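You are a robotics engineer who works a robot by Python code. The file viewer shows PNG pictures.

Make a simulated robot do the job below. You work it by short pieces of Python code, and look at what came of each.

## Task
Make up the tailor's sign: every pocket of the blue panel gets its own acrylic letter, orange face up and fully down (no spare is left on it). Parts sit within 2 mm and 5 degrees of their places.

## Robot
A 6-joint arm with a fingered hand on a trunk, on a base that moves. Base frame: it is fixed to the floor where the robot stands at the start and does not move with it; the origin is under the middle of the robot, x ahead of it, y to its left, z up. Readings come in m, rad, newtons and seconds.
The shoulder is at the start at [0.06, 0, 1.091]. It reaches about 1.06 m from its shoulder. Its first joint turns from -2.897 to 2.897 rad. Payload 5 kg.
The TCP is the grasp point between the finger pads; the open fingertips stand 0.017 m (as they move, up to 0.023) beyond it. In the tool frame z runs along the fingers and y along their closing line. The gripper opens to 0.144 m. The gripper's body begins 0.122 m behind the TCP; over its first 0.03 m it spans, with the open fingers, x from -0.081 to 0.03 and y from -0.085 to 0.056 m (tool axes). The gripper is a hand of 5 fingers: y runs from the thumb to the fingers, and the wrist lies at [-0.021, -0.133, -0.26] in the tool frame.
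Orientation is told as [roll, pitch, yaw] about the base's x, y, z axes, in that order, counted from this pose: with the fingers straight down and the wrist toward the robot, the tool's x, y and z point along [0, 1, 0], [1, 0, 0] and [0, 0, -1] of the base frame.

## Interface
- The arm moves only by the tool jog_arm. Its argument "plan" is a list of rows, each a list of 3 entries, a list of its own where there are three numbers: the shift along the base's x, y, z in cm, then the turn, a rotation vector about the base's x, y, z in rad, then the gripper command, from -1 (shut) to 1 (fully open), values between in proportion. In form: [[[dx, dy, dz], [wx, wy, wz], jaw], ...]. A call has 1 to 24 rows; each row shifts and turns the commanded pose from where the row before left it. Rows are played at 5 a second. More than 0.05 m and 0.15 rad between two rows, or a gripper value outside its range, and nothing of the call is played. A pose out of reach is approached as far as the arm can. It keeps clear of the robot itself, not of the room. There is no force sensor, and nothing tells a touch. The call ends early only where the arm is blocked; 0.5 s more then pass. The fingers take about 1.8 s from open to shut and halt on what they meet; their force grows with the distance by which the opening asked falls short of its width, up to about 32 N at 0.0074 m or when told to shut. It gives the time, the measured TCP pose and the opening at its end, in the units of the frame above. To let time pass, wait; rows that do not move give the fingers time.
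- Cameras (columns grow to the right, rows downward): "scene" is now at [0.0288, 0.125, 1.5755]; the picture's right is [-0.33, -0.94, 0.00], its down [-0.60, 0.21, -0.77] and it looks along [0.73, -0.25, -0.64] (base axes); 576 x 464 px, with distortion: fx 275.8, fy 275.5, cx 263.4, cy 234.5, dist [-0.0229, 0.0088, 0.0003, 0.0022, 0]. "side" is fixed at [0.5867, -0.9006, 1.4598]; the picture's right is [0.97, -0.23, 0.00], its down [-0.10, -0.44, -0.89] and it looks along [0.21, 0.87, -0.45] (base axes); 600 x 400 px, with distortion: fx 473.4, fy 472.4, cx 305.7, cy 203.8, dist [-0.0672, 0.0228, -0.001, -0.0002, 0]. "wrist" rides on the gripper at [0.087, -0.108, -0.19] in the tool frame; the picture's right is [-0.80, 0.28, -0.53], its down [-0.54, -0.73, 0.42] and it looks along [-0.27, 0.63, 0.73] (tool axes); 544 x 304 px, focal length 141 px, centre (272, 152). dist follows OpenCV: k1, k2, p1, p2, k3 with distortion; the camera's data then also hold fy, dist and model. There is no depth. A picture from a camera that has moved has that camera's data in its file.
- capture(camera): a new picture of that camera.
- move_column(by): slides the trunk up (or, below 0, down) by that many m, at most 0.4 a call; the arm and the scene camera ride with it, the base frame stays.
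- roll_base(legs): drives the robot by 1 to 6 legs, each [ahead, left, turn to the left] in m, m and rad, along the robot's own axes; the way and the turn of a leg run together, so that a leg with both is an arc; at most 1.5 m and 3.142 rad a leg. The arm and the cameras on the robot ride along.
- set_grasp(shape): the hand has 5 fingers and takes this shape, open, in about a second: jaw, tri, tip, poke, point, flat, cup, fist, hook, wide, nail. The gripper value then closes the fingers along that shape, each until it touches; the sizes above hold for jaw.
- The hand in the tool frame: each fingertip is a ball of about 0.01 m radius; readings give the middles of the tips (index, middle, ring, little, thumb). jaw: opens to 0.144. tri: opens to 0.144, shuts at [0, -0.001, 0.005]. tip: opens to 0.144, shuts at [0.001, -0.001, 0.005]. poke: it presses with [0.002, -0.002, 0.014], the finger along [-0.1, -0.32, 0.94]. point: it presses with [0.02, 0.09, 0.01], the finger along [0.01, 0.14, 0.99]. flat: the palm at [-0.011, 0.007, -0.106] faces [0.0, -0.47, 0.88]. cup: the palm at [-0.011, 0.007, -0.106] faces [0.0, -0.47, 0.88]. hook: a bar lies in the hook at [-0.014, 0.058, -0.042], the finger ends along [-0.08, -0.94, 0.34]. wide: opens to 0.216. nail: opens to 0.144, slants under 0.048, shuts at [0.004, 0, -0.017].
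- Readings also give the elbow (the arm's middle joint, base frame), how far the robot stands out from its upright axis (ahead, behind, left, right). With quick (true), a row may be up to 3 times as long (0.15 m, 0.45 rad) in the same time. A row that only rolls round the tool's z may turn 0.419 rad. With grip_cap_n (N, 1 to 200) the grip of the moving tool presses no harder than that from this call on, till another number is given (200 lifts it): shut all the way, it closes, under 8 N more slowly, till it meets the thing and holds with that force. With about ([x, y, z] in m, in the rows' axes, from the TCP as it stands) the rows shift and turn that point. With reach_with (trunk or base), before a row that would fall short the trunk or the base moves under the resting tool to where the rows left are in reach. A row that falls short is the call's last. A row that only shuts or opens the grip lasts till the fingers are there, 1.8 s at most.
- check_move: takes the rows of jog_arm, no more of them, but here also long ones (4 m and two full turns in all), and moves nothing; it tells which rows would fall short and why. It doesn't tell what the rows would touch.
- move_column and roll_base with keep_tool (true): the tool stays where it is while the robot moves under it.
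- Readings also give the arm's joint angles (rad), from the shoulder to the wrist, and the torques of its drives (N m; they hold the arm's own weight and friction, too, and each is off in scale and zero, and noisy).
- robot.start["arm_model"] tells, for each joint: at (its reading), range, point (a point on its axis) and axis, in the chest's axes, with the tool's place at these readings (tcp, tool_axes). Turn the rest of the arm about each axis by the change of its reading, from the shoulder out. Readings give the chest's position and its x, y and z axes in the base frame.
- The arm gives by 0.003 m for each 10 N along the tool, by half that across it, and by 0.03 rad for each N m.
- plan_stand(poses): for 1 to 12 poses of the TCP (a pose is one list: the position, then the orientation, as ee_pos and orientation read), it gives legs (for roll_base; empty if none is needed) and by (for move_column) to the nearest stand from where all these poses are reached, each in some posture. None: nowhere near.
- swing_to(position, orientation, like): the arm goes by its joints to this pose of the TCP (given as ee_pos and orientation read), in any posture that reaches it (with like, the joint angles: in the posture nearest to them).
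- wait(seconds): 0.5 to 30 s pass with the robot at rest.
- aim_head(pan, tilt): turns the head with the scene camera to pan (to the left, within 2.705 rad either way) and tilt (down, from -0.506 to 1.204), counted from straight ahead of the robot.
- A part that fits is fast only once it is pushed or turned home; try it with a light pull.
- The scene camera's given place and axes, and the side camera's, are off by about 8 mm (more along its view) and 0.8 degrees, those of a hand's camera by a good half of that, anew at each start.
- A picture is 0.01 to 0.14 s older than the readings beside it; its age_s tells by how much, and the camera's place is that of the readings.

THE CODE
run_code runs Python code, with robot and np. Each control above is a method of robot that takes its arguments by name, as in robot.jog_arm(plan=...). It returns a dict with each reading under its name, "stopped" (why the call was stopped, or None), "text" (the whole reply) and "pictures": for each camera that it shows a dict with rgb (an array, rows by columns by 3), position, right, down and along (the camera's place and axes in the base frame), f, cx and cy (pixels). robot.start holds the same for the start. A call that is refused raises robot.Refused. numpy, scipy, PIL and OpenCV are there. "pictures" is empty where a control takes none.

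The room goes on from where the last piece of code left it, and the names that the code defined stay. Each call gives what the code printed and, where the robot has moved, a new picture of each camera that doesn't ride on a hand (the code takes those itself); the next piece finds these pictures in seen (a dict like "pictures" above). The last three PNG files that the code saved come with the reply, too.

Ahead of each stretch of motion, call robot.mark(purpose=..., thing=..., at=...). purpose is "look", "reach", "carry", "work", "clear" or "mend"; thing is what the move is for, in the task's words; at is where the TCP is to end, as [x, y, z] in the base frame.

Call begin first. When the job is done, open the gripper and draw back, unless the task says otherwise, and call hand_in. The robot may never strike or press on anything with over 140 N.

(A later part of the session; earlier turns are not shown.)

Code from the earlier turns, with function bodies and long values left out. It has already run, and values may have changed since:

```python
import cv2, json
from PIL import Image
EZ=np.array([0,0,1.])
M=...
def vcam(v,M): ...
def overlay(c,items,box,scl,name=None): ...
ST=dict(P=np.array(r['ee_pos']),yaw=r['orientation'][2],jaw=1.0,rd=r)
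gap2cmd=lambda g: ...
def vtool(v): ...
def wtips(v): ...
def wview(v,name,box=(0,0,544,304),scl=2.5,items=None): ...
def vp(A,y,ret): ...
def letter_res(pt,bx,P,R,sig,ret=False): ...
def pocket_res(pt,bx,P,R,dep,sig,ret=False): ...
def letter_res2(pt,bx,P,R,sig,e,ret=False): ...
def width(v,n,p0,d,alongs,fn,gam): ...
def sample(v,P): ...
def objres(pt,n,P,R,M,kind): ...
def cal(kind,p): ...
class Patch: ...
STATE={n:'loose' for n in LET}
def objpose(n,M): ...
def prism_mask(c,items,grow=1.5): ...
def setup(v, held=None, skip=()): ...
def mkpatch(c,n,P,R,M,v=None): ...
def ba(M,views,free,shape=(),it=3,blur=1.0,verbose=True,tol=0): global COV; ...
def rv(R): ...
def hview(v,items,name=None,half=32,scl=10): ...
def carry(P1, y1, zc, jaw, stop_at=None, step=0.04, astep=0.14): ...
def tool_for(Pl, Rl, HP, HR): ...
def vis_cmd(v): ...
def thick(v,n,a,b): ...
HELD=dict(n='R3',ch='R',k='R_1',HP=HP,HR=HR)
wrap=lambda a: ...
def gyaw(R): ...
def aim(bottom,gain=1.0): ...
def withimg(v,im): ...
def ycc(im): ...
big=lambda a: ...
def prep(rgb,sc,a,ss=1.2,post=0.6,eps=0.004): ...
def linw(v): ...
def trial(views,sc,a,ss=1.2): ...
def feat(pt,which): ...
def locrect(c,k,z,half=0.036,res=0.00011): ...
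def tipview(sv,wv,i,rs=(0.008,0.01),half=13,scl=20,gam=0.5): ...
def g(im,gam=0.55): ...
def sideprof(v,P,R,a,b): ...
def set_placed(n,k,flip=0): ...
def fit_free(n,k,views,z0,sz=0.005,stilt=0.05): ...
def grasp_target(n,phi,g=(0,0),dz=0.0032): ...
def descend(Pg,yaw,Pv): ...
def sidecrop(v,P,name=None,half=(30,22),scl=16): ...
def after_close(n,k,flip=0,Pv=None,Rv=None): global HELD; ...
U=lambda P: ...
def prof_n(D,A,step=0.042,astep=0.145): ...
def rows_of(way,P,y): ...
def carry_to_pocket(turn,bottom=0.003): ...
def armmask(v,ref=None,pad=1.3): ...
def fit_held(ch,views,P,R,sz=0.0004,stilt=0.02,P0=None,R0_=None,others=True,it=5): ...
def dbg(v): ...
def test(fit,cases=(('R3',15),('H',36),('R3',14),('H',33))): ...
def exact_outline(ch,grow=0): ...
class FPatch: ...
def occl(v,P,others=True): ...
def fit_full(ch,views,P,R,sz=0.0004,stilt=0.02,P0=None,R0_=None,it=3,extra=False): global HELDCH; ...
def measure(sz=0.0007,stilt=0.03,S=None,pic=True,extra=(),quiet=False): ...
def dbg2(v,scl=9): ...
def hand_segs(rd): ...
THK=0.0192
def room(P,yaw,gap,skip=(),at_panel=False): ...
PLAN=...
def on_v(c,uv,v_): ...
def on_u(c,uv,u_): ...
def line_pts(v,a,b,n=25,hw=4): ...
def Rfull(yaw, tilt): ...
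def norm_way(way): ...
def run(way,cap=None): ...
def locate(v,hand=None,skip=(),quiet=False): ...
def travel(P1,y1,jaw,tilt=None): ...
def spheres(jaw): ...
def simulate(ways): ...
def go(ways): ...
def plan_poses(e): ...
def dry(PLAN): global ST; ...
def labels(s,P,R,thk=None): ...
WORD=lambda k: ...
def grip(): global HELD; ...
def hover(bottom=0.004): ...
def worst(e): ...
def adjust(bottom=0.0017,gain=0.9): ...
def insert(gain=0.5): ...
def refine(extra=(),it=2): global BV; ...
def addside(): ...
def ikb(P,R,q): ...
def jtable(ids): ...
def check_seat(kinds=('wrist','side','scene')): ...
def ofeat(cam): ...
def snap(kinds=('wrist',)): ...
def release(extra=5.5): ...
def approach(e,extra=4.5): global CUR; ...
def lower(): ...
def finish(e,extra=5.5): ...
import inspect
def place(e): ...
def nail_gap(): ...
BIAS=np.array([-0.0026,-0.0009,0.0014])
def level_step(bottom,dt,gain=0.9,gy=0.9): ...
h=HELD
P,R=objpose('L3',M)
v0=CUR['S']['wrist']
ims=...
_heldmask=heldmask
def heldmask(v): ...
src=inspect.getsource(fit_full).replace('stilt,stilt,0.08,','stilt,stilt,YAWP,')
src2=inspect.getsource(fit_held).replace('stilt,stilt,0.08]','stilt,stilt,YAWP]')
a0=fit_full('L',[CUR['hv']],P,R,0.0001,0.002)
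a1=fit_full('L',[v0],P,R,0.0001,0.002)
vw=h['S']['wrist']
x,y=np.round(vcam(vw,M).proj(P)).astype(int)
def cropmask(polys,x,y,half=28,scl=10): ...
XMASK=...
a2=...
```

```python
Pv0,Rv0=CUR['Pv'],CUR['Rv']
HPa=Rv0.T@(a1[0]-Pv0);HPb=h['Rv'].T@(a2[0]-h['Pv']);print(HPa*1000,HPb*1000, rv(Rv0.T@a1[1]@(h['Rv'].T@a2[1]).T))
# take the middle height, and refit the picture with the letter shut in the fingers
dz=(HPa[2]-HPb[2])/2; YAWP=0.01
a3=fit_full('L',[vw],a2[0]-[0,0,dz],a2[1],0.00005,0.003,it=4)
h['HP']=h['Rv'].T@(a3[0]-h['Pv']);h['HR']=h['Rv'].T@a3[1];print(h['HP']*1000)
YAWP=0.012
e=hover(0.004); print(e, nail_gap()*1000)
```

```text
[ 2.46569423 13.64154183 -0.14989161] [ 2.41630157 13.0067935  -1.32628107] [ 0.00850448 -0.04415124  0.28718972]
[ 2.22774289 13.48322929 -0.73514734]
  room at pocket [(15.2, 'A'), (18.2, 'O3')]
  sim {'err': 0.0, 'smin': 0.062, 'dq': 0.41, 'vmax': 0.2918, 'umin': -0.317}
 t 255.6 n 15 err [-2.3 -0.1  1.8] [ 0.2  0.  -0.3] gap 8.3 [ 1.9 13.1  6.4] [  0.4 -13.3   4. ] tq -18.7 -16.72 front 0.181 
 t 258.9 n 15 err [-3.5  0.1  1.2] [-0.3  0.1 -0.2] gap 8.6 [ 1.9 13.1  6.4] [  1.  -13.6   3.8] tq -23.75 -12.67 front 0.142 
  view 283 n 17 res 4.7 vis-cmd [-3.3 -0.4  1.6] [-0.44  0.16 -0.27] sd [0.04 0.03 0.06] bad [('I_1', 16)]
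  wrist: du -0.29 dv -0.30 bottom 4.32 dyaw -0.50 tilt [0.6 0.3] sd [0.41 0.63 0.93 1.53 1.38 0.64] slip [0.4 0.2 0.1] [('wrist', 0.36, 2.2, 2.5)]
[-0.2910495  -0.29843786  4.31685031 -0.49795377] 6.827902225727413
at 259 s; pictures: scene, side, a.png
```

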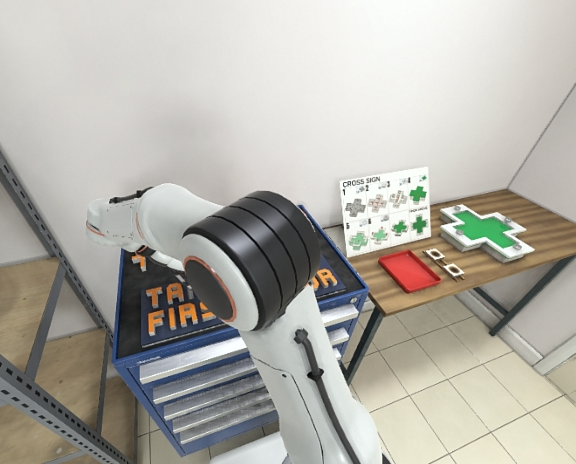

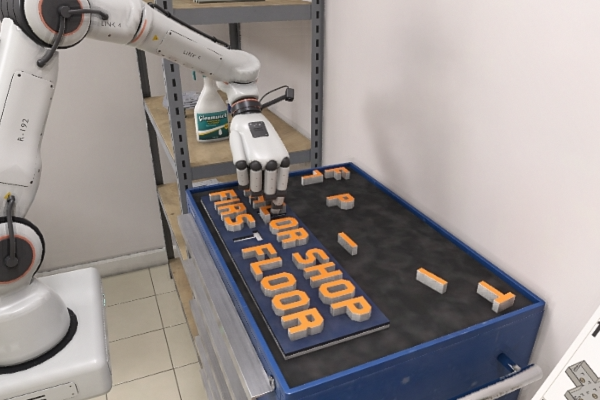

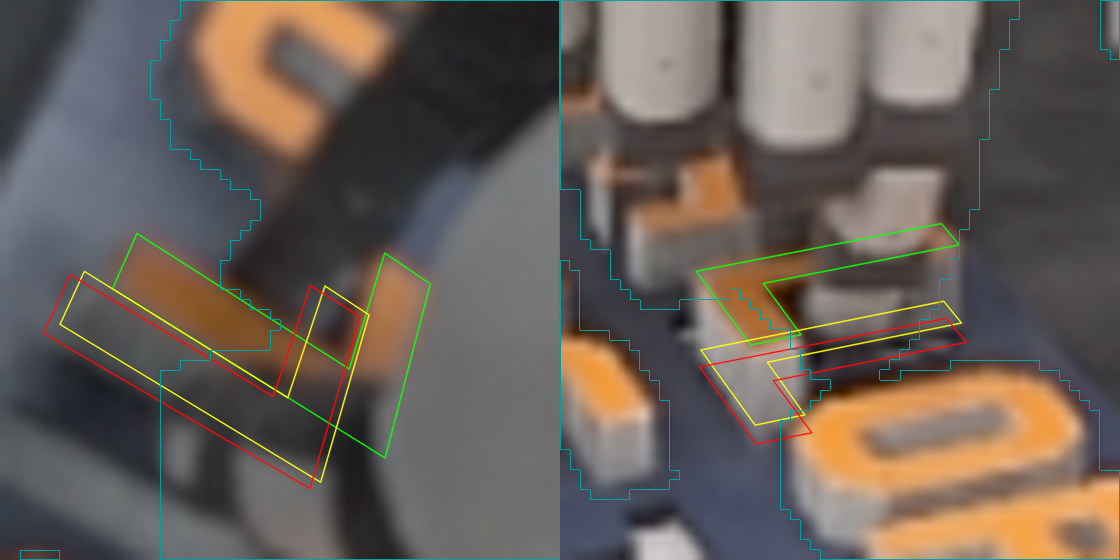

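```python
_occl=occl
def occl(v,P,others=True):
    return v['force'] if 'force' in v else _occl(v,P,others)
def multi(h,wpolys,spolys,sz=0.0015,stilt=0.03,pic=True):
    S=h['S'];P_,R_=h['Pv']+h['Rv']@h['HP'],h['Rv']@h['HR'];vs=[S['wrist']]
    for kind,polys in (('wrist',wpolys),('side',spolys)):
        v=S[kind];x,y=np.round(vcam(v,M).proj(P_)).astype(int);c=vcam(v,M).proj(P_)
        for p in polys:
            w=dict(v);w['force']=~cropmask([p],c[0],c[1]);vs.append(w)
    a=fit_full(h['ch'],vs,h['Pl'],h['Rl'],sz,stilt,P_,R_,it=4);Pl,Rl,sd,info=a
    Pk,Rk=objpose(h['k'],M);kth=M['pth']+h['flip']
    tl=np.degrees(np.cross(EZ,Rl[:,2]))@Rk;b=(Pl-Rl[:,2]*THK-Pk)@Rk*1000;dy=np.degrees(wrap(gyaw(Rl)-kth))
    print(f"  multi: du {b[0]:.2f} dv {b[1]:.2f} bottom {b[2]:.2f} dyaw {dy:.2f} tilt {tl[:2].round(1)} sd {sd} slip {((Pl-P_)@Rk*1000).round(1)}",info)
    if pic:
        it_=[(h['ch'],Pl,Rl,0,(0,255,0)),(h['ch'],Pl-Rl[:,2]*THK,Rl,0,(255,255,0))]
        Image.fromarray(np.hstack([hview(v,it_,None,28,8) for v in vs[1:]])).save('b.png')
    return np.r_[b,dy],Pl,Rl
WP=[[(335,255),(385,225),(440,250),(405,310),(390,365),(335,362)]]
SP=[[(118,262),(250,240),(246,300),(238,395),(195,440),(125,365)]]
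import traceback
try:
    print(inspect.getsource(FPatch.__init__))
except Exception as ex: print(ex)
e2,Pl,Rl=multi(HELD,WP,SP)
```

```text
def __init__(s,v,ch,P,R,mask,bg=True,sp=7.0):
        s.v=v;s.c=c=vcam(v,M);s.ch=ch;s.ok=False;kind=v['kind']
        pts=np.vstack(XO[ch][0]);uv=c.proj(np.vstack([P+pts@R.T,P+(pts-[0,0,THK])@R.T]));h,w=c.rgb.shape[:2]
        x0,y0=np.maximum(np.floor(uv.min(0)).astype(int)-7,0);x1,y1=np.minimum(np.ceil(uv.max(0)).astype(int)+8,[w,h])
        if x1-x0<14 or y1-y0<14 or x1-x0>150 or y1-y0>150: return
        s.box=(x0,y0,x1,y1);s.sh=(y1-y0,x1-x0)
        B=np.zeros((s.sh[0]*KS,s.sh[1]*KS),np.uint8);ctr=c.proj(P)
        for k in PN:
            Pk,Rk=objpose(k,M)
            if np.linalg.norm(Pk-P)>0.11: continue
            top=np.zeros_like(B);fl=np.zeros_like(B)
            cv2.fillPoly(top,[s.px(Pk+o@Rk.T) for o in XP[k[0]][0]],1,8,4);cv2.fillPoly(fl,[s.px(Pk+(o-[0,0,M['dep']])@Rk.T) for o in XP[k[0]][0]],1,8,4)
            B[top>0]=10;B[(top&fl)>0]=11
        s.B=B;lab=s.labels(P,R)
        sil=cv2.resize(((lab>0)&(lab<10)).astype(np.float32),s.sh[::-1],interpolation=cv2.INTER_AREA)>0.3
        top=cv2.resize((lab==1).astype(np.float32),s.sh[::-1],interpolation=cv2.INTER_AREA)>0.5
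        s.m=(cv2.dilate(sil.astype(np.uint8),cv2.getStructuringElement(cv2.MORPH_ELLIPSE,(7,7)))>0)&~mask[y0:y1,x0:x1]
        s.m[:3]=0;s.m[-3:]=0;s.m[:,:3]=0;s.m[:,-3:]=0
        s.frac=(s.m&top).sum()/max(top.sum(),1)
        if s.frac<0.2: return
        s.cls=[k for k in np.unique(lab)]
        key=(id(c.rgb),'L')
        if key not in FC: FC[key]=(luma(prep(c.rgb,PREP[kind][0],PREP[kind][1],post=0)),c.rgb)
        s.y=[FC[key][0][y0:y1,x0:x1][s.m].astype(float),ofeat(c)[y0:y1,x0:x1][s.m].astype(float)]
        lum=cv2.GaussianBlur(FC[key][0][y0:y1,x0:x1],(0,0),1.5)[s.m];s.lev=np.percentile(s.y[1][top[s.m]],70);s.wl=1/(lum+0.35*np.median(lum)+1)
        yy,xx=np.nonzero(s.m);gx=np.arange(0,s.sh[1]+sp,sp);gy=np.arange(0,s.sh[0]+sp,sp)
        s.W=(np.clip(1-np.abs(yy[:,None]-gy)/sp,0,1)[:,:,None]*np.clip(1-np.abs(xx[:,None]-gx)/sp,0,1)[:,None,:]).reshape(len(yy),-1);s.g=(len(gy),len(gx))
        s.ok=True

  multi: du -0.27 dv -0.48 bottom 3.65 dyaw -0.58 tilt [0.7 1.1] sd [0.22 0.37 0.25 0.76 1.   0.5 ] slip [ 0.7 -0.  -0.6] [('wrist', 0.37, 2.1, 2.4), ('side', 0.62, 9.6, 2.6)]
at 259 s; pictures: b.png
```

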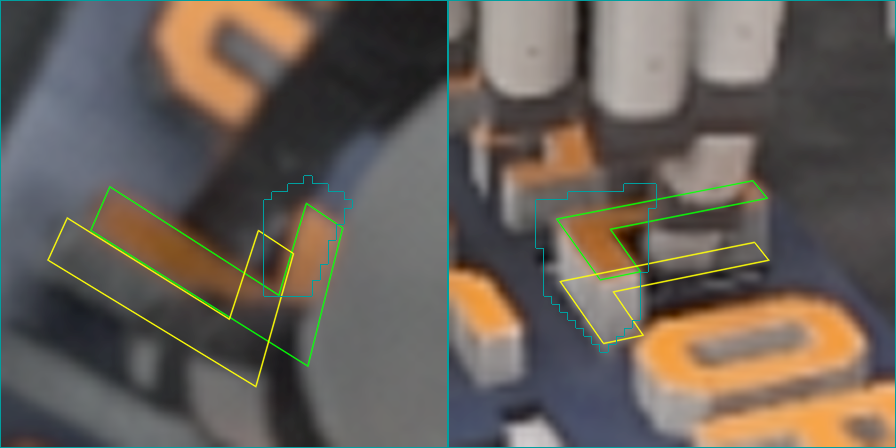

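```python
h=HELD;h.update(Pl=Pl,Rl=Rl,e=e2);h['HP']=h['Rv'].T@(Pl-h['Pv']);h['HR']=h['Rv'].T@Rl
e=adjust(0.0016,0.8); e2,Pl,Rl=multi(h,[],SP); h.update(Pl=Pl,Rl=Rl,e=e2); print(e2,worst(e2),nail_gap()*1000)
```

```text
t 259.4 n 1 err [-2.7  0.2  1.9] [ 0.2  0.  -0. ] gap 8.6 [ 1.9 13.1  6.4] [  1.  -13.6   3.8] tq -23.1 -12.7 front 0.141 
  view 285 n 16 res 4.3 vis-cmd [-3.  -0.1  1.7] [ 0.02  0.12 -0.24] sd [0.04 0.03 0.06] bad [('I_1', 13)]
  wrist: du -0.61 dv 1.02 bottom 1.33 dyaw -0.11 tilt [2.3 1.8] sd [0.4  0.63 0.71 1.52 1.17 0.64] slip [-0.   0.2 -0.3] [('wrist', 0.37, 2.2, 2.3)]
  both : du -0.79 dv 0.82 bottom 1.51 dyaw -0.21 tilt [1.8 2. ] sd [0.21 0.41 0.3  1.12 0.88 0.46] slip [-0.1  0.2 -0.1] [('wrist', 0.37, 2.2, 2.3), ('side', 0.26, 5.7, 2.2)]
  multi: du -0.87 dv 0.72 bottom 1.63 dyaw -0.24 tilt [1.7 1.9] sd [0.23 0.3  0.29 0.9  1.   0.51] slip [-0.3  0.1  0. ] [('wrist', 0.36, 2.2, 2.3), ('side', 0.63, 9.5, 3.8)]
[-0.87338656  0.72072535  1.6301857  -0.24373362] 0.9924972734245177 4.888183959203575
at 259 s; pictures: scene, side, a.png, b.png
```

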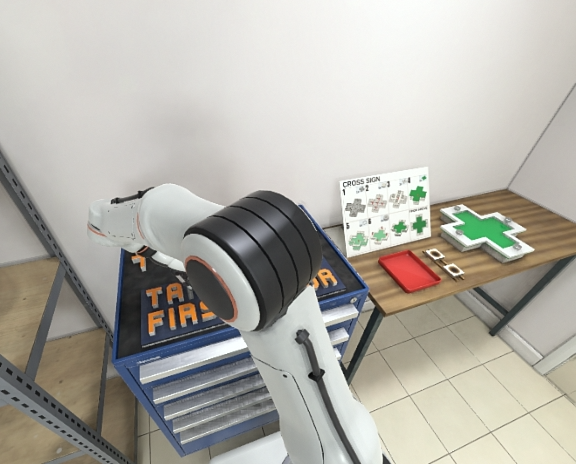

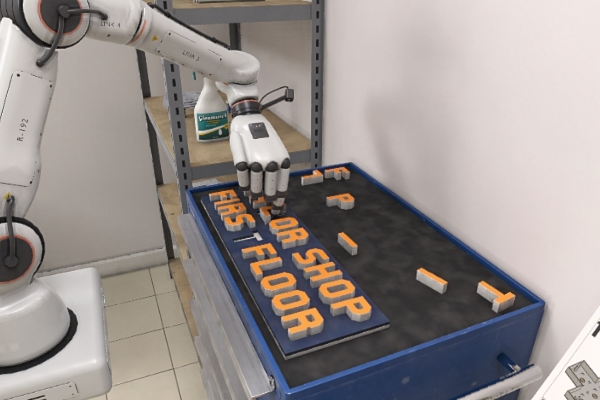

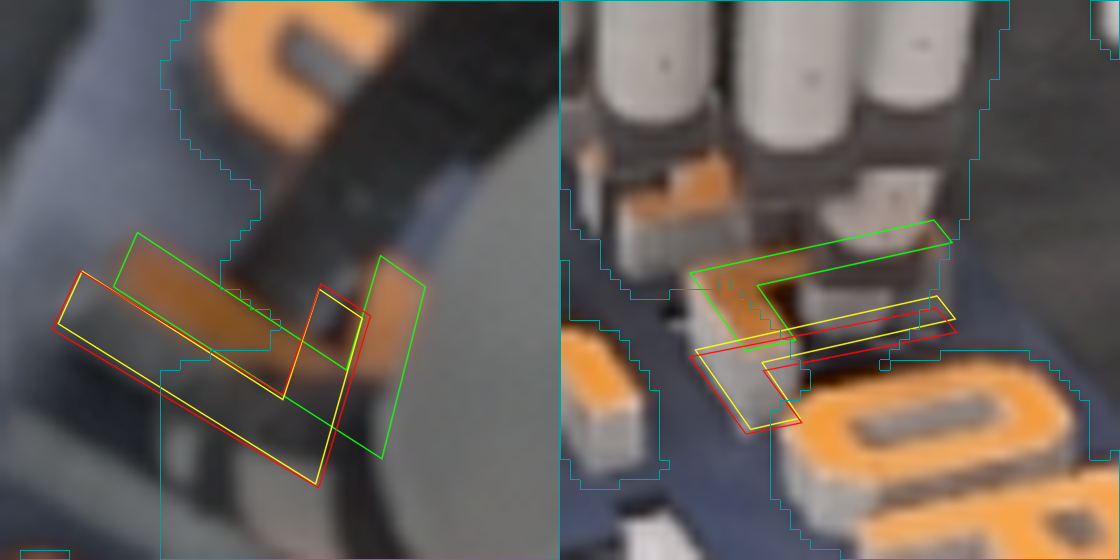

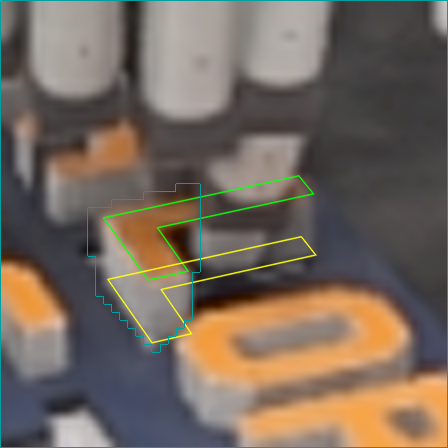

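```python
e=insert(0.6); e2,Pl,Rl=multi(h,[],SP); print(e,e2)
```

```text
t 260.1 n 2 err [-2.7  0.7  2.2] [ 0.1  0.  -0.2] gap 8.7 [ 1.9 13.1  6.4] [  1.  -13.6   3.8] tq -21.22 -11.61 front 0.141 
  view 287 n 16 res 5.3 vis-cmd [-3.  -0.1  2.8] [-0.    0.09 -0.34] sd [0.04 0.02 0.05] bad [('O4q', 13), ('I_1', 15)]
  wrist: du -0.53 dv 0.53 bottom -2.00 dyaw 0.00 tilt [1.6 2.4] sd [0.38 0.69 1.33 1.49 1.36 0.64] slip [-0.3  0.3 -0.1] [('wrist', 0.36, 2.3, 2.3)]
  both : du -0.25 dv 0.10 bottom -2.08 dyaw -0.24 tilt [1.3 1.6] sd [0.18 0.39 0.41 1.01 0.83 0.46] slip [-0.3 -0.  -0.2] [('wrist', 0.37, 2.3, 2.3), ('side', 0.31, 3.8, 2.0)]
  nail gap 1.38
  multi: du -0.38 dv 0.18 bottom -2.14 dyaw -0.17 tilt [1.1 2.1] sd [0.31 0.45 0.43 1.25 1.2  0.57] slip [-0.3  0.1 -0.3] [('wrist', 0.37, 2.3, 2.2), ('side', 0.62, 10.0, 10.3)]
[-0.25066808  0.10147096 -2.07823456 -0.23738364] [-0.38265827  0.17545694 -2.14184338 -0.17283684]
at 260 s; pictures: scene, side, a.png, b.png
```

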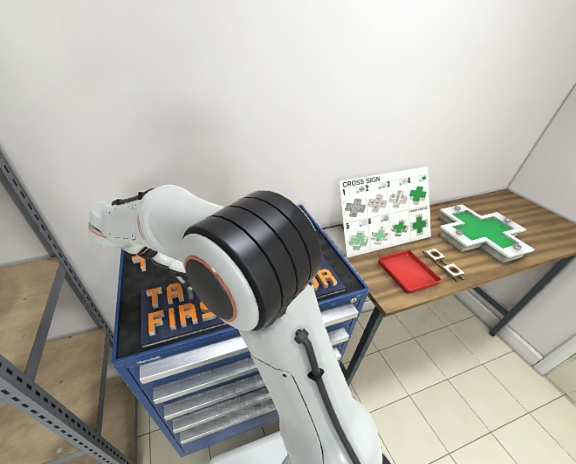

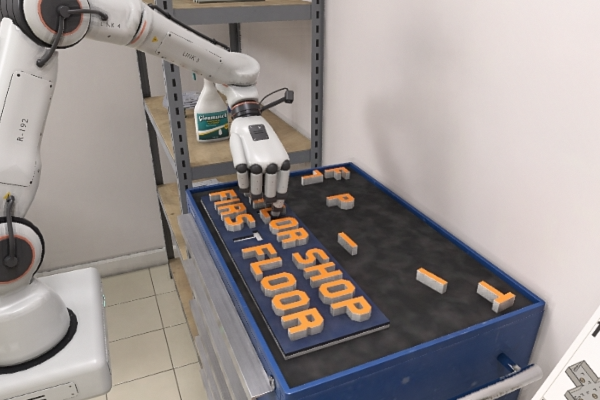

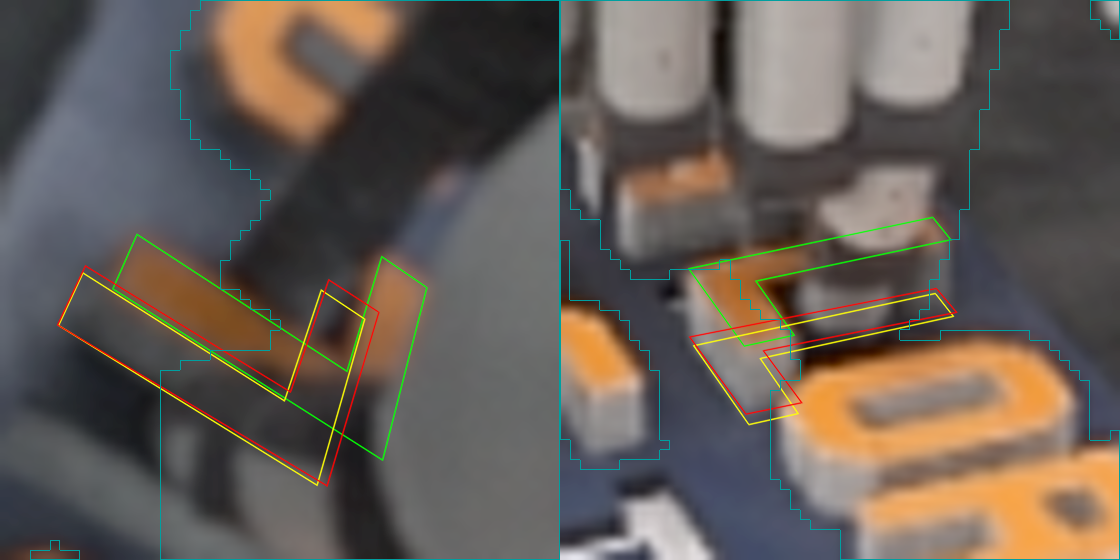

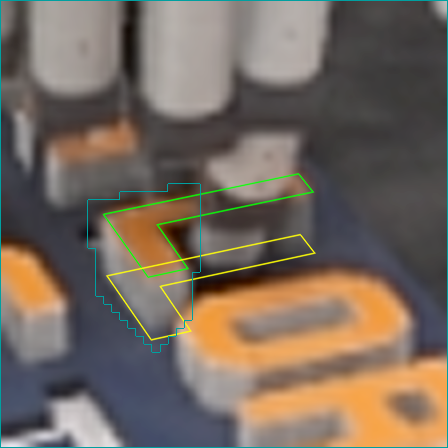

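```python
XMASK=None; YAWP=0.08
ok=finish(e,extra=8); print(ok)
```

```text
t 261.4 n 1 err [-2.7  1.1  1.9] [ 0.1  0.  -0.2] gap 19.0 [ 1.6 19.2  5.2] [  1.2 -18.9   4.2] tq -21.16 -11.74 front 0.140 
  view 289 n 16 res 5.2 vis-cmd [-2.6  0.4  2.4] [-0.02  0.07 -0.32] sd [0.04 0.02 0.05] bad [('I_1', 21)]
  RELEASED du -0.58 dv 0.28 top 13.95 dyaw -0.71 tilt [ 0.4 -1.3] sd [0.18 0.26 0.37 0.86 1.11 0.56] [('wrist', 0.83, 4.1, 3.6), ('side', 0.39, 4.2, 2.6)]
  seated True
True
at 261 s; pictures: scene, side, c.png
```

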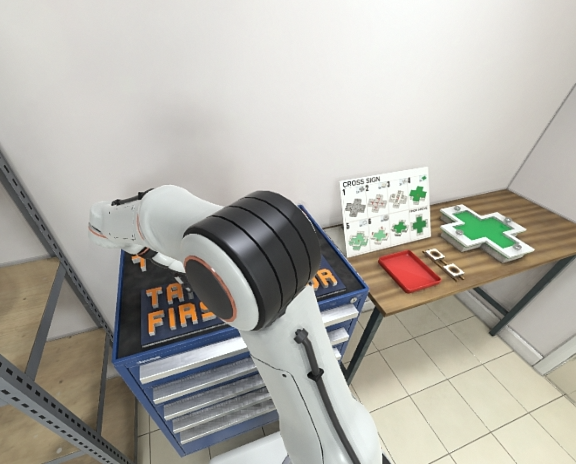

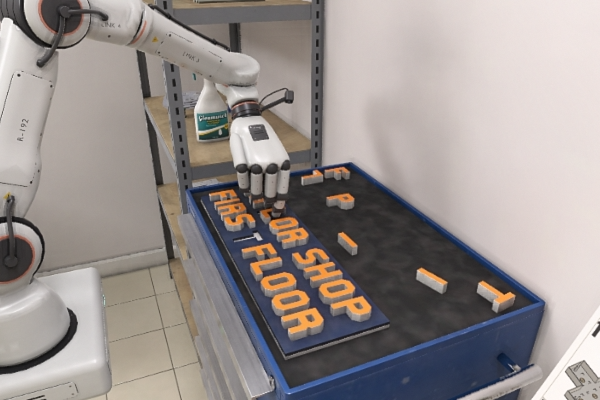

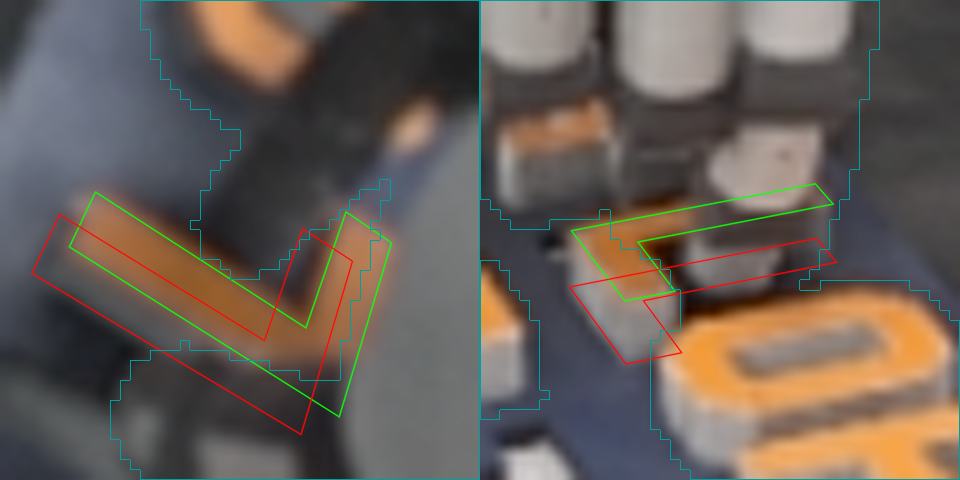

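```python
CZ=np.array([0,0.0012,0.0047])
Pg,yaw,Pt,yt,tl=plan_poses(PLAN[16]);Pk,Rk=objpose('I_1',M)
for du in (-2,0,2): print(du,[room(Pt+Rk@[du/1000,0.0012,0],yt,g_/1000,at_panel=True)[0] for g_ in(51.5,57,60)])
print(np.degrees(yaw-M['pth']),np.degrees(yt-M['pth']))
approach(PLAN[16],extra=5.5)
```

```text
-2 [(3.7, 'R2'), (0.9, 'R2'), (-0.5, 'R2')]
0 [(4.0, 'R2'), (1.4, 'R2'), (-0.0, 'R2')]
2 [(4.7, 'R2'), (2.2, 'R2'), (0.8, 'R2')]
-87.61275953935339 5.7295779571979886e-05
I3 -> I_1 room [(39.0, 'panel'), (43.5, 'panel')]
  sim {'err': 0.0, 'smin': 0.101, 'dq': 0.06, 'vmax': 0.2364, 'umin': -0.316}
 t 264.4 n 13 err [-3.1 -1.3  0.7] [-0.2  0.2 -0.2] gap 61.7 [ 0.4 40.6  4.8] [  0.5 -41.8   4.1] tq -25.05 -14.02 front 0.233 
  view 291 n 9 res 3.3 vis-cmd [-3.8 -0.6  0.3] [-0.3   0.16 -0.35] sd [0.04 0.03 0.06] bad []
  letter vs model [ 0.44 -0.19  0.  ] -0.05 [('wrist', 0.98, 2.4, 1.8)]
  sim {'err': 0.0, 'smin': 0.102, 'dq': 0.02, 'vmax': 0.2374, 'umin': -0.152}
 t 265.4 n 3 err [-4.7 -0.3  0.4] [-0.2  0.2 -0.2] gap 61.7 [ 0.4 40.6  4.8] [  0.5 -41.8   4.1] tq -26.13 -13.37 front 0.233 
  view 292 n 8 res 3.0 vis-cmd [-4.8 -0.2  0.6] [-0.47  0.18 -0.26] sd [0.1  0.06 0.1 ] bad []
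  to target (tool axes) [ 1.3  0.7 -0. ]
at 265 s; pictures: scene, side
```

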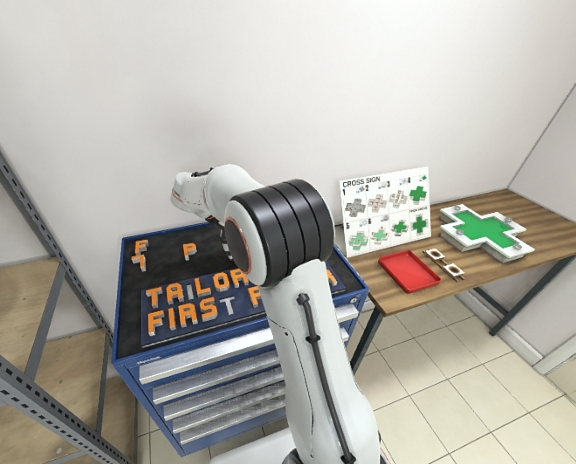

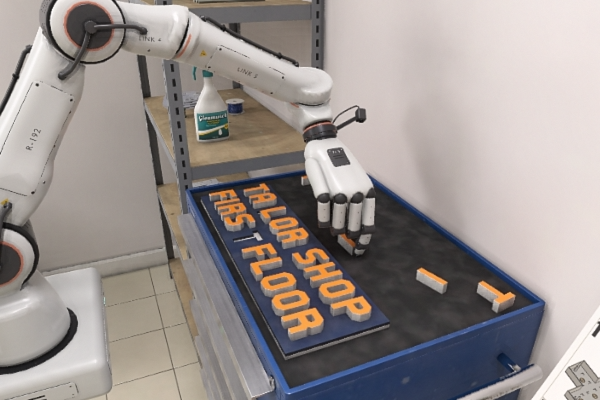

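```python
CUR['er']=CUR['er']*0
grip()
B0=BIAS.copy(); BIAS=np.array([-0.0036,-0.0014,0.0010])
e=hover(0.0042); print(e, nail_gap()*1000)
```

```text
t 266.3 n 1 err [-4.6 -0.3  0.7] [-0.2  0.2 -0.2] gap 52.8 [-0.4 36.4  5. ] [  0.  -37.1   4.3] tq -25.22 -13.59 front 0.233 
  view 294 n 7 res 2.7 vis-cmd [-5.  -0.2  1.1] [-0.45  0.11 -0.28] sd [0.1  0.06 0.11] bad []
  moved (tool axes) [ 0.11 -0.58 -0.01] [-0.16 -0.07  0.23] [('wrist', 0.93, 2.1, 1.7), ('side', 0.53, 5.4, 6.1)]
  in hand [1.35 1.31 0.34]
  room at pocket [(0.5, 'R2'), (11.3, 'L3')]
  sim {'err': 0.0, 'smin': 0.056, 'dq': 0.12, 'vmax': 0.2374, 'umin': -0.249}
 t 270.8 n 20 err [-3.6 -0.4  2.4] [ 0.   0.  -0.1] gap 51.9 [-0.2 36.8  5.9] [  0.4 -35.4   4.8] tq -15.15 -15.94 front 0.108 
  view 296 n 20 res 3.7 vis-cmd [-4.6 -1.6  1.3] [ 0.    0.05 -0.18] sd [0.02 0.02 0.05] bad []
  wrist: du -0.23 dv -0.37 bottom 3.97 dyaw -0.60 tilt [-0.9  0.8] sd [0.81 0.34 0.87 1.27 1.09 0.85] slip [-0.   0.9 -0.5] [('wrist', 0.86, 2.7, 2.2)]
[-0.22977778 -0.36802352  3.97447693 -0.60328262] 8.196650017188757
at 271 s; pictures: scene, side, b.png, a.png
```

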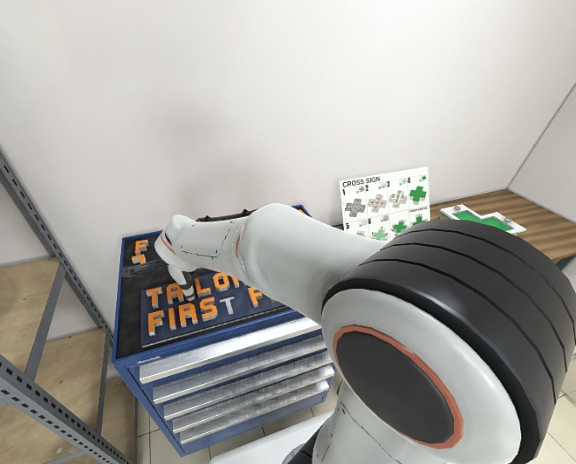

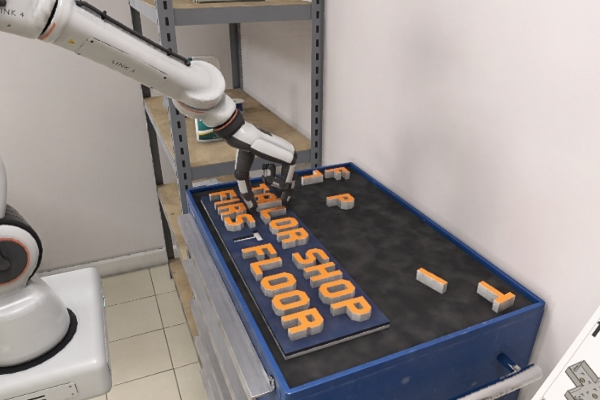

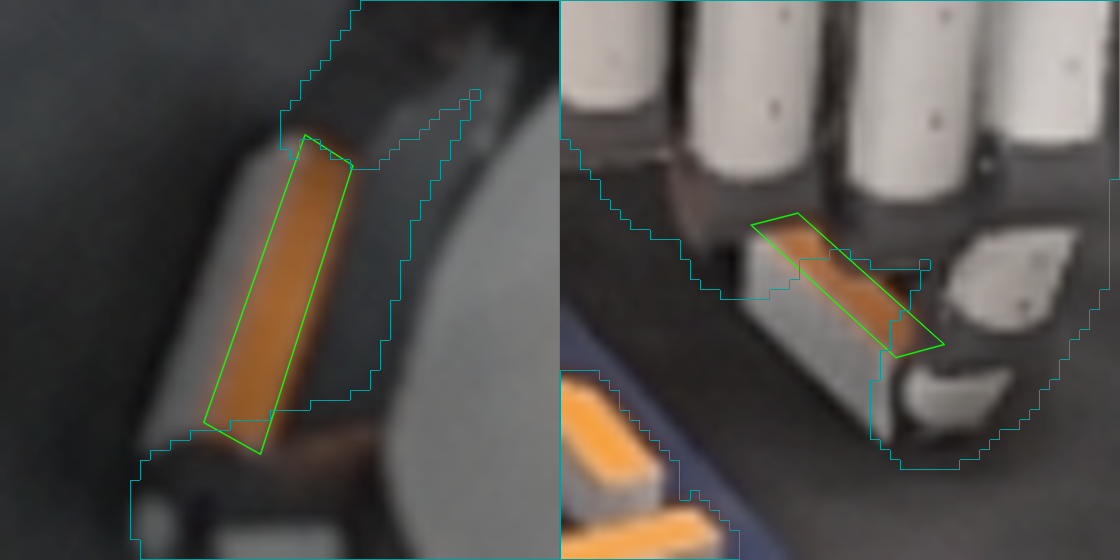

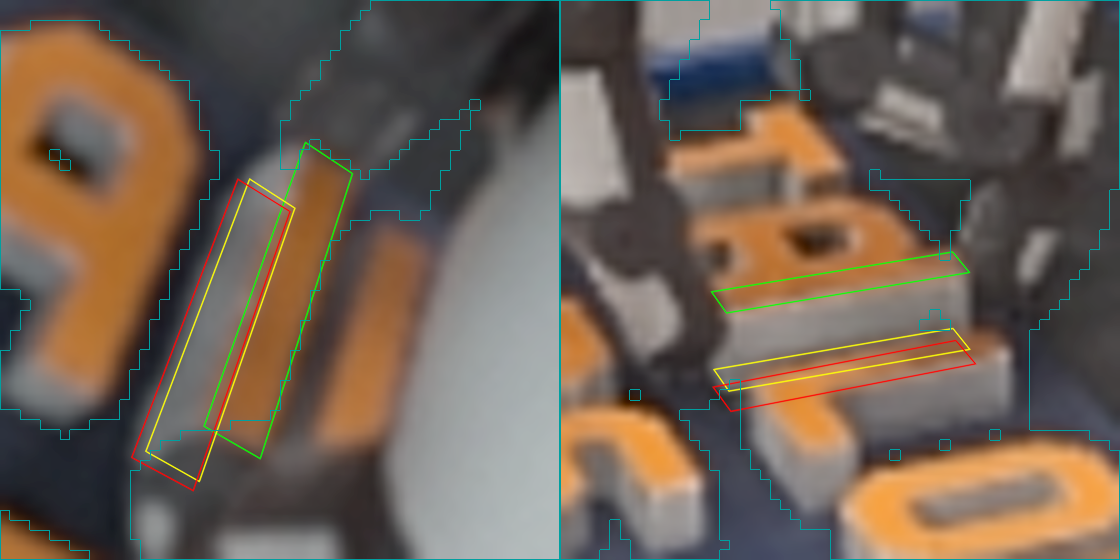

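```python
h=HELD;Pk,Rk=objpose('I_1',M)
v=h['S']['side'];c=vcam(v,M);x,y=np.round(c.proj(Pk+Rk@[0,-0.035,0.012])).astype(int)
items=[(n[0],*objpose(n+'q',M),0,(0,255,0)) for n in('R2','S2','I2')]
Image.fromarray(overlay(c,items,(x-32,y-26,x+32,y+26),16)).save('a.png')
print(room(h['Pv'],ST['yaw'],0.052,at_panel=True))
```

```text
[(1.9, 'R2'), (9.7, 'L3')]
at 271 s; pictures: a.png
```

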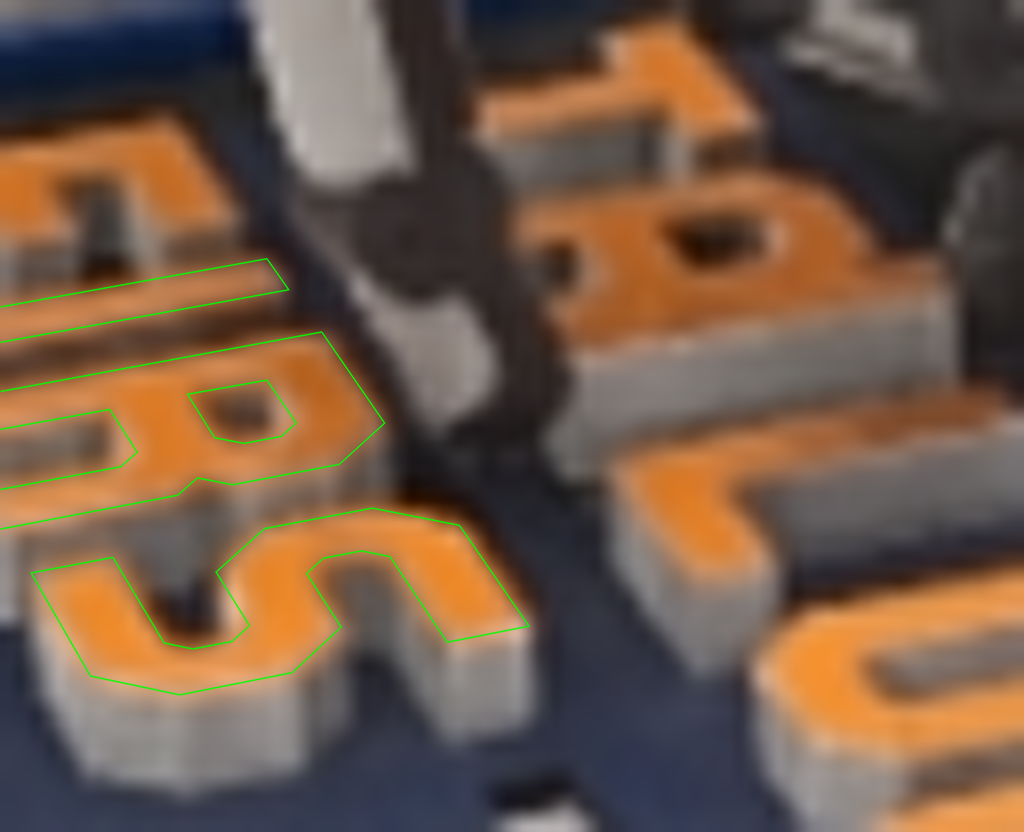

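```python
e=adjust(0.0017,0.8); print('worst',worst(e))
assert worst(e)<1.2
P1,y1=aim(0,0.6); z0=ST['P'][2]; P1[2]=z0-(e[2]/1000+0.0022)
run([(np.r_[P1[:2],z0+(P1[2]-z0)*0.35],y1,-1.0),(P1,y1,-1.0)]); e=measure(quiet=True,sz=0.0015); print(e,worst(e),nail_gap()*1000)
```

```text
t 271.6 n 1 err [-3.3 -0.2  1.4] [-0.2 -0.  -0.1] gap 51.9 [-0.2 36.8  5.9] [  0.4 -35.4   4.8] tq -15.42 -15.63 front 0.109 
  view 298 n 20 res 3.3 vis-cmd [-4.4 -1.5  1.6] [-0.09  0.08 -0.13] sd [0.02 0.02 0.05] bad []
  wrist: du -0.29 dv -0.15 bottom 2.28 dyaw 0.02 tilt [-1.   0.6] sd [0.81 0.27 0.85 1.32 1.08 0.76] slip [-0.2  0.7 -0.3] [('wrist', 0.9, 2.9, 2.1)]
worst 0.305273195790052
 t 272.2 n 2 err [-4.2  0.4  2.2] [-0.1 -0.  -0. ] gap 51.9 [-0.2 36.8  5.9] [  0.4 -35.4   4.8] tq -15.07 -16.04 front 0.108 
  view 300 n 20 res 3.4 vis-cmd [-5.1 -1.2  2.3] [-0.04  0.09 -0.16] sd [0.02 0.02 0.05] bad []
  wrist: du -0.33 dv -1.00 bottom -1.66 dyaw 0.11 tilt [-1.   0.3] sd [0.89 0.47 1.08 1.31 1.23 0.66] slip [-0.2  0.4 -0.4] [('wrist', 0.91, 2.6, 2.3)]
[-0.33232059 -1.00300339 -1.66116679  0.11448003] 1.0141924898833907 2.442344770958983
at 272 s; pictures: scene, side, a.png
```

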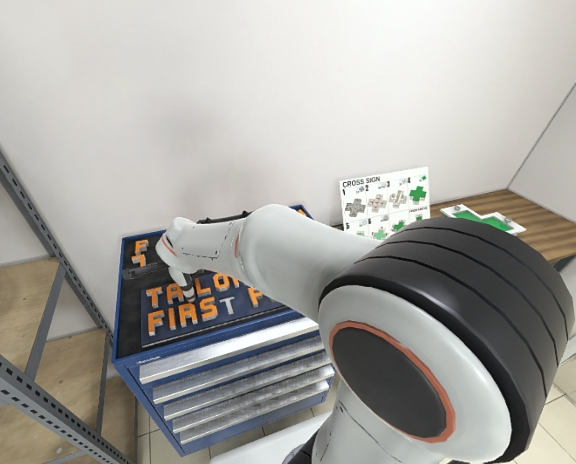

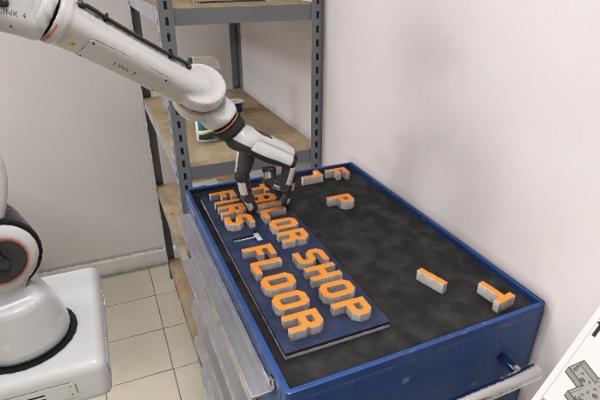

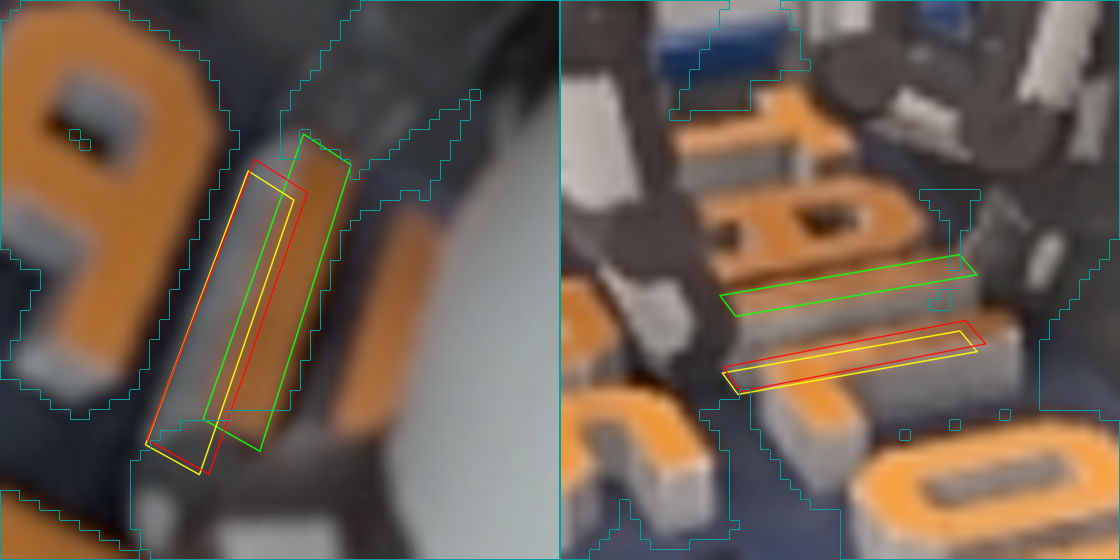

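```python
robot.mark(purpose='clear',thing='letter I',at=[float(a) for a in ST['P']+[0,0,0.03]])
P1=ST['P']+Rk@np.array([0,0.0014,0.0])
run([(P1,ST['yaw'],gap2cmd((56+4.3)/1000)),(P1,ST['yaw'],gap2cmd((56+4.3)/1000))]); ok=check_seat(('wrist','side')); print(ok)
v=HELD['S']['side'];c=vcam(v,M);x,y=np.round(c.proj(Pk+Rk@[0,-0.035,0.012])).astype(int)
Image.fromarray(overlay(c,items,(x-32,y-26,x+32,y+26),16)).save('a.png')
```

```text
t 273.1 n 2 err [-2.1  0.4  0.3] [-0.2 -0.  -0. ] gap 57.9 [-0.7 40.5  5.8] [ -0.7 -40.    3.7] tq -15.47 -15.35 front 0.112 
  view 302 n 18 res 3.6 vis-cmd [-4.5 -0.7  1.1] [-0.06  0.08 -0.15] sd [0.02 0.02 0.04] bad []
  RELEASED du 0.23 dv 1.24 top 12.76 dyaw 0.93 tilt [ 1.2 -0.4] sd [0.64 0.26 0.85 1.63 1.28 0.57] [('wrist', 0.97, 2.3, 1.9)]
True
at 273 s; pictures: scene, side, c.png, a.png
```

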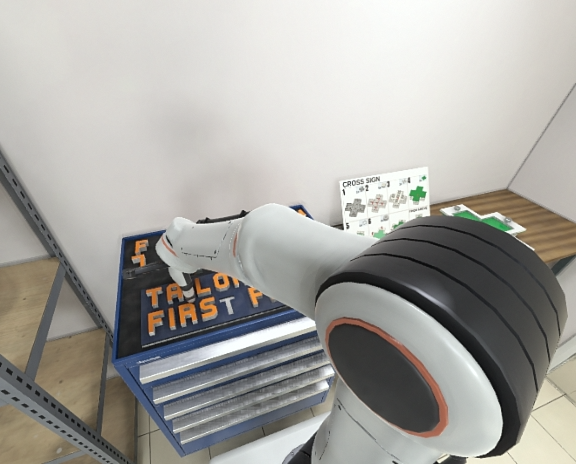

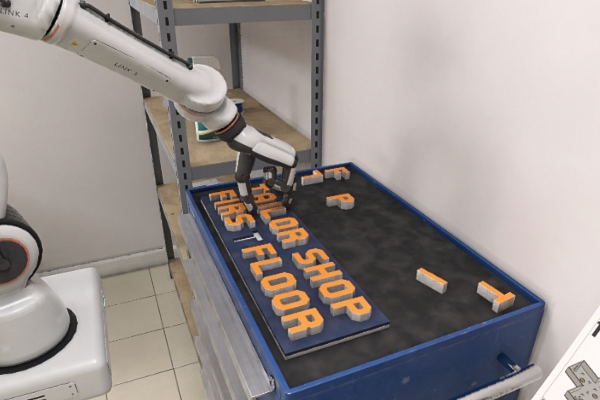

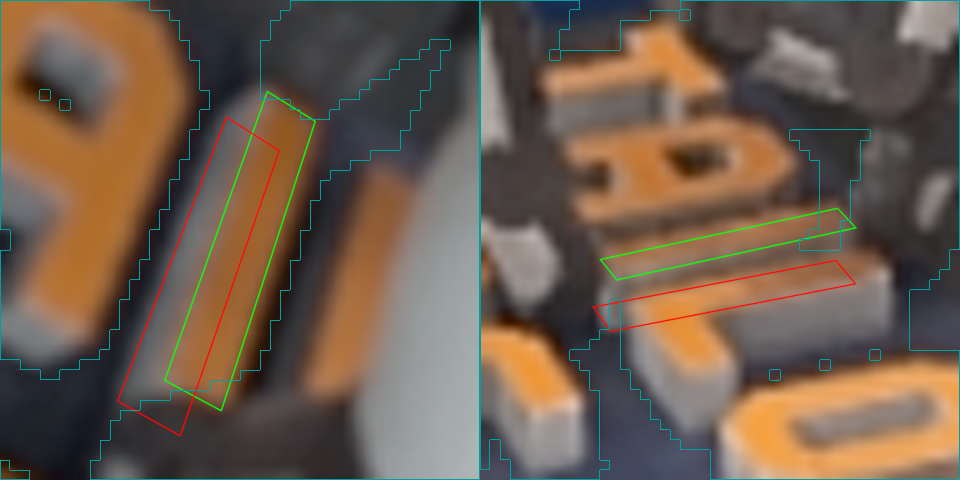

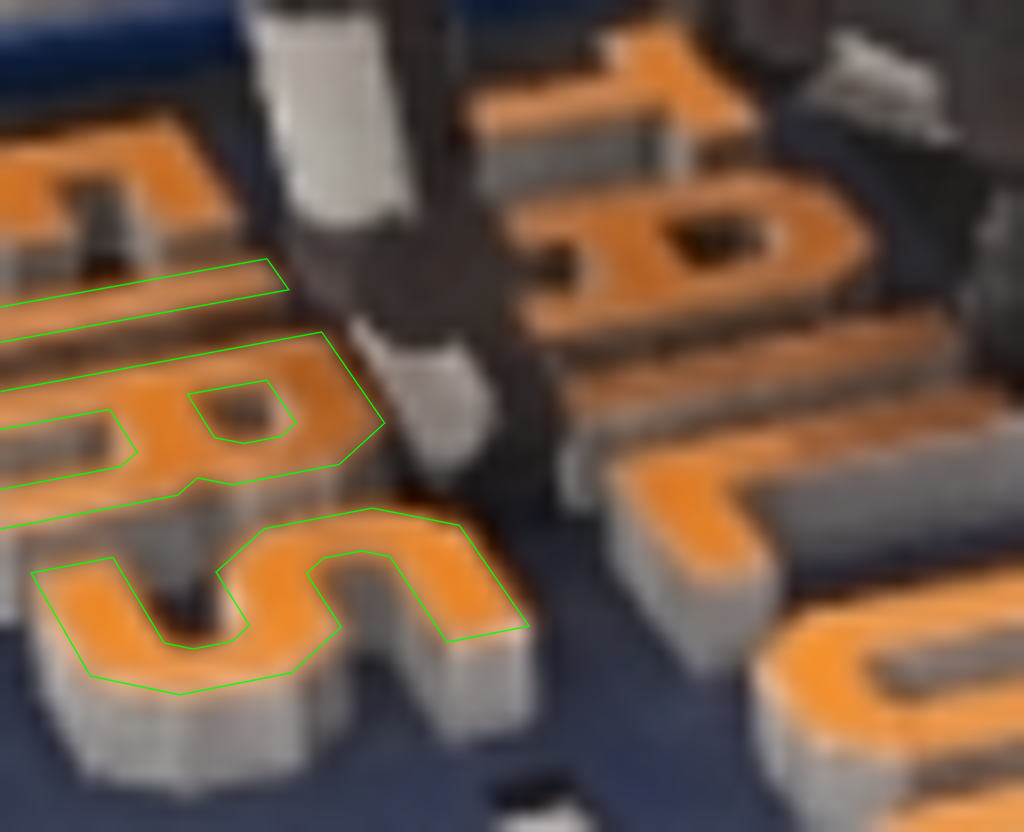

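```python
BIAS=np.array([-0.0040,-0.0010,0.0012]); CZ=np.array([0,0.0012,0.0047])
print(PLAN[17]); approach(PLAN[17],extra=9)
```

```text
('T1', 'T_2', 90, (0, 3), 11.2, 0, 7)
T1 -> T_2 room [(28.7, 'rim'), (31.6, 'rim')]
  sim {'err': 0.0, 'smin': 0.056, 'dq': 0.22, 'vmax': 0.3419, 'umin': -0.248}
 t 278.1 n 20 err [-3.6  0.9  0.9] [ 0.1  0.1 -0.3] gap 21.4 [ 0.9 20.   4.7] [ -0.1 -20.8   3.9] tq -34.19 -17.12 front 0.338 
  view 304 n 2 res 5.1 vis-cmd [-4.4 -1.3  0.3] [ 0.03  0.2  -0.21] sd [0.17 0.17 0.42] bad []
  letter vs model [-0.21  0.59  0.  ] -0.15 [('wrist', 0.62, 4.3, 2.7)]
  sim {'err': 0.0, 'smin': 0.075, 'dq': 0.02, 'vmax': 0.3422, 'umin': 0.141}
 t 279.2 n 3 err [-2.7 -0.   1.7] [ 0.1  0.1 -0.3] gap 21.4 [ 0.9 20.   4.7] [ -0.1 -20.8   3.9] tq -34.83 -16.38 front 0.339 
  view 305 n 2 res 3.9 vis-cmd [-3.7 -1.3  0.2] [ 0.01  0.1  -0.25] sd [0.17 0.16 0.41] bad []
  to target (tool axes) [ 0.2 -0.5 -0.4]
at 279 s; pictures: scene, side
```

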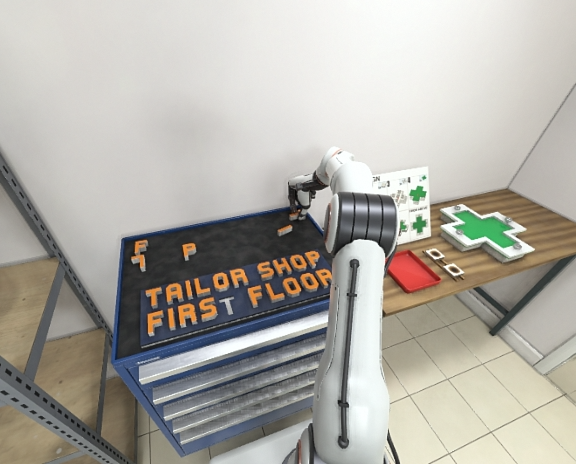

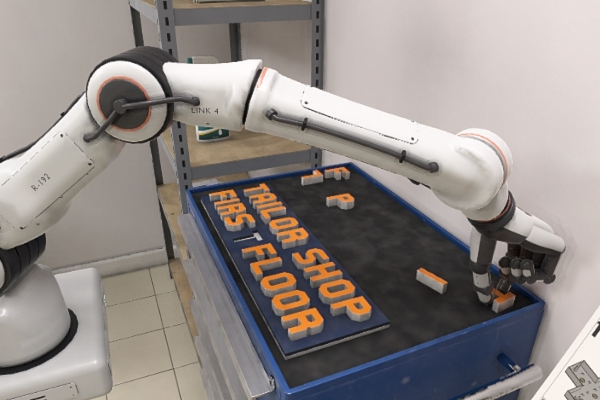

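```python
iside=addside(); iscene=snap(('scene',))['scene']['id']
CUR['er']=CUR['er']*0
grip()
h=HELD;P,R=objpose('T1',M);v0=CUR['S']['wrist']
Image.fromarray(np.hstack([hview(v0,[('T',P,R,0,(255,0,0))],None,28,10),hview(h['S']['wrist'],[('T',P,R,0,(255,0,0)),('T',h['Pl'],h['Rl'],0,(0,255,0))],None,28,10)])).save('a.png')
```

```text
t 280.3 n 1 err [-3.4 -0.1  0.4] [ 0.1  0.1 -0.3] gap 8.1 [ 0.3 12.5  5.8] [  0.4 -14.9   3.8] tq -34.13 -16.13 front 0.338 
  view 309 n 1 res 2.4 vis-cmd [-4.3 -1.5  0.2] [ 0.07  0.08 -0.27] sd [0.18 0.17 0.48] bad []
  moved (tool axes) [ 0.11 -1.01  0.06] [0.03 0.21 1.08] [('wrist', 0.61, 5.3, 3.6), ('side', 0.32, 5.9, 2.2)]
  in hand [ 3.06  0.51 -0.39]
at 280 s; pictures: scene, side, b.png, a.png
```

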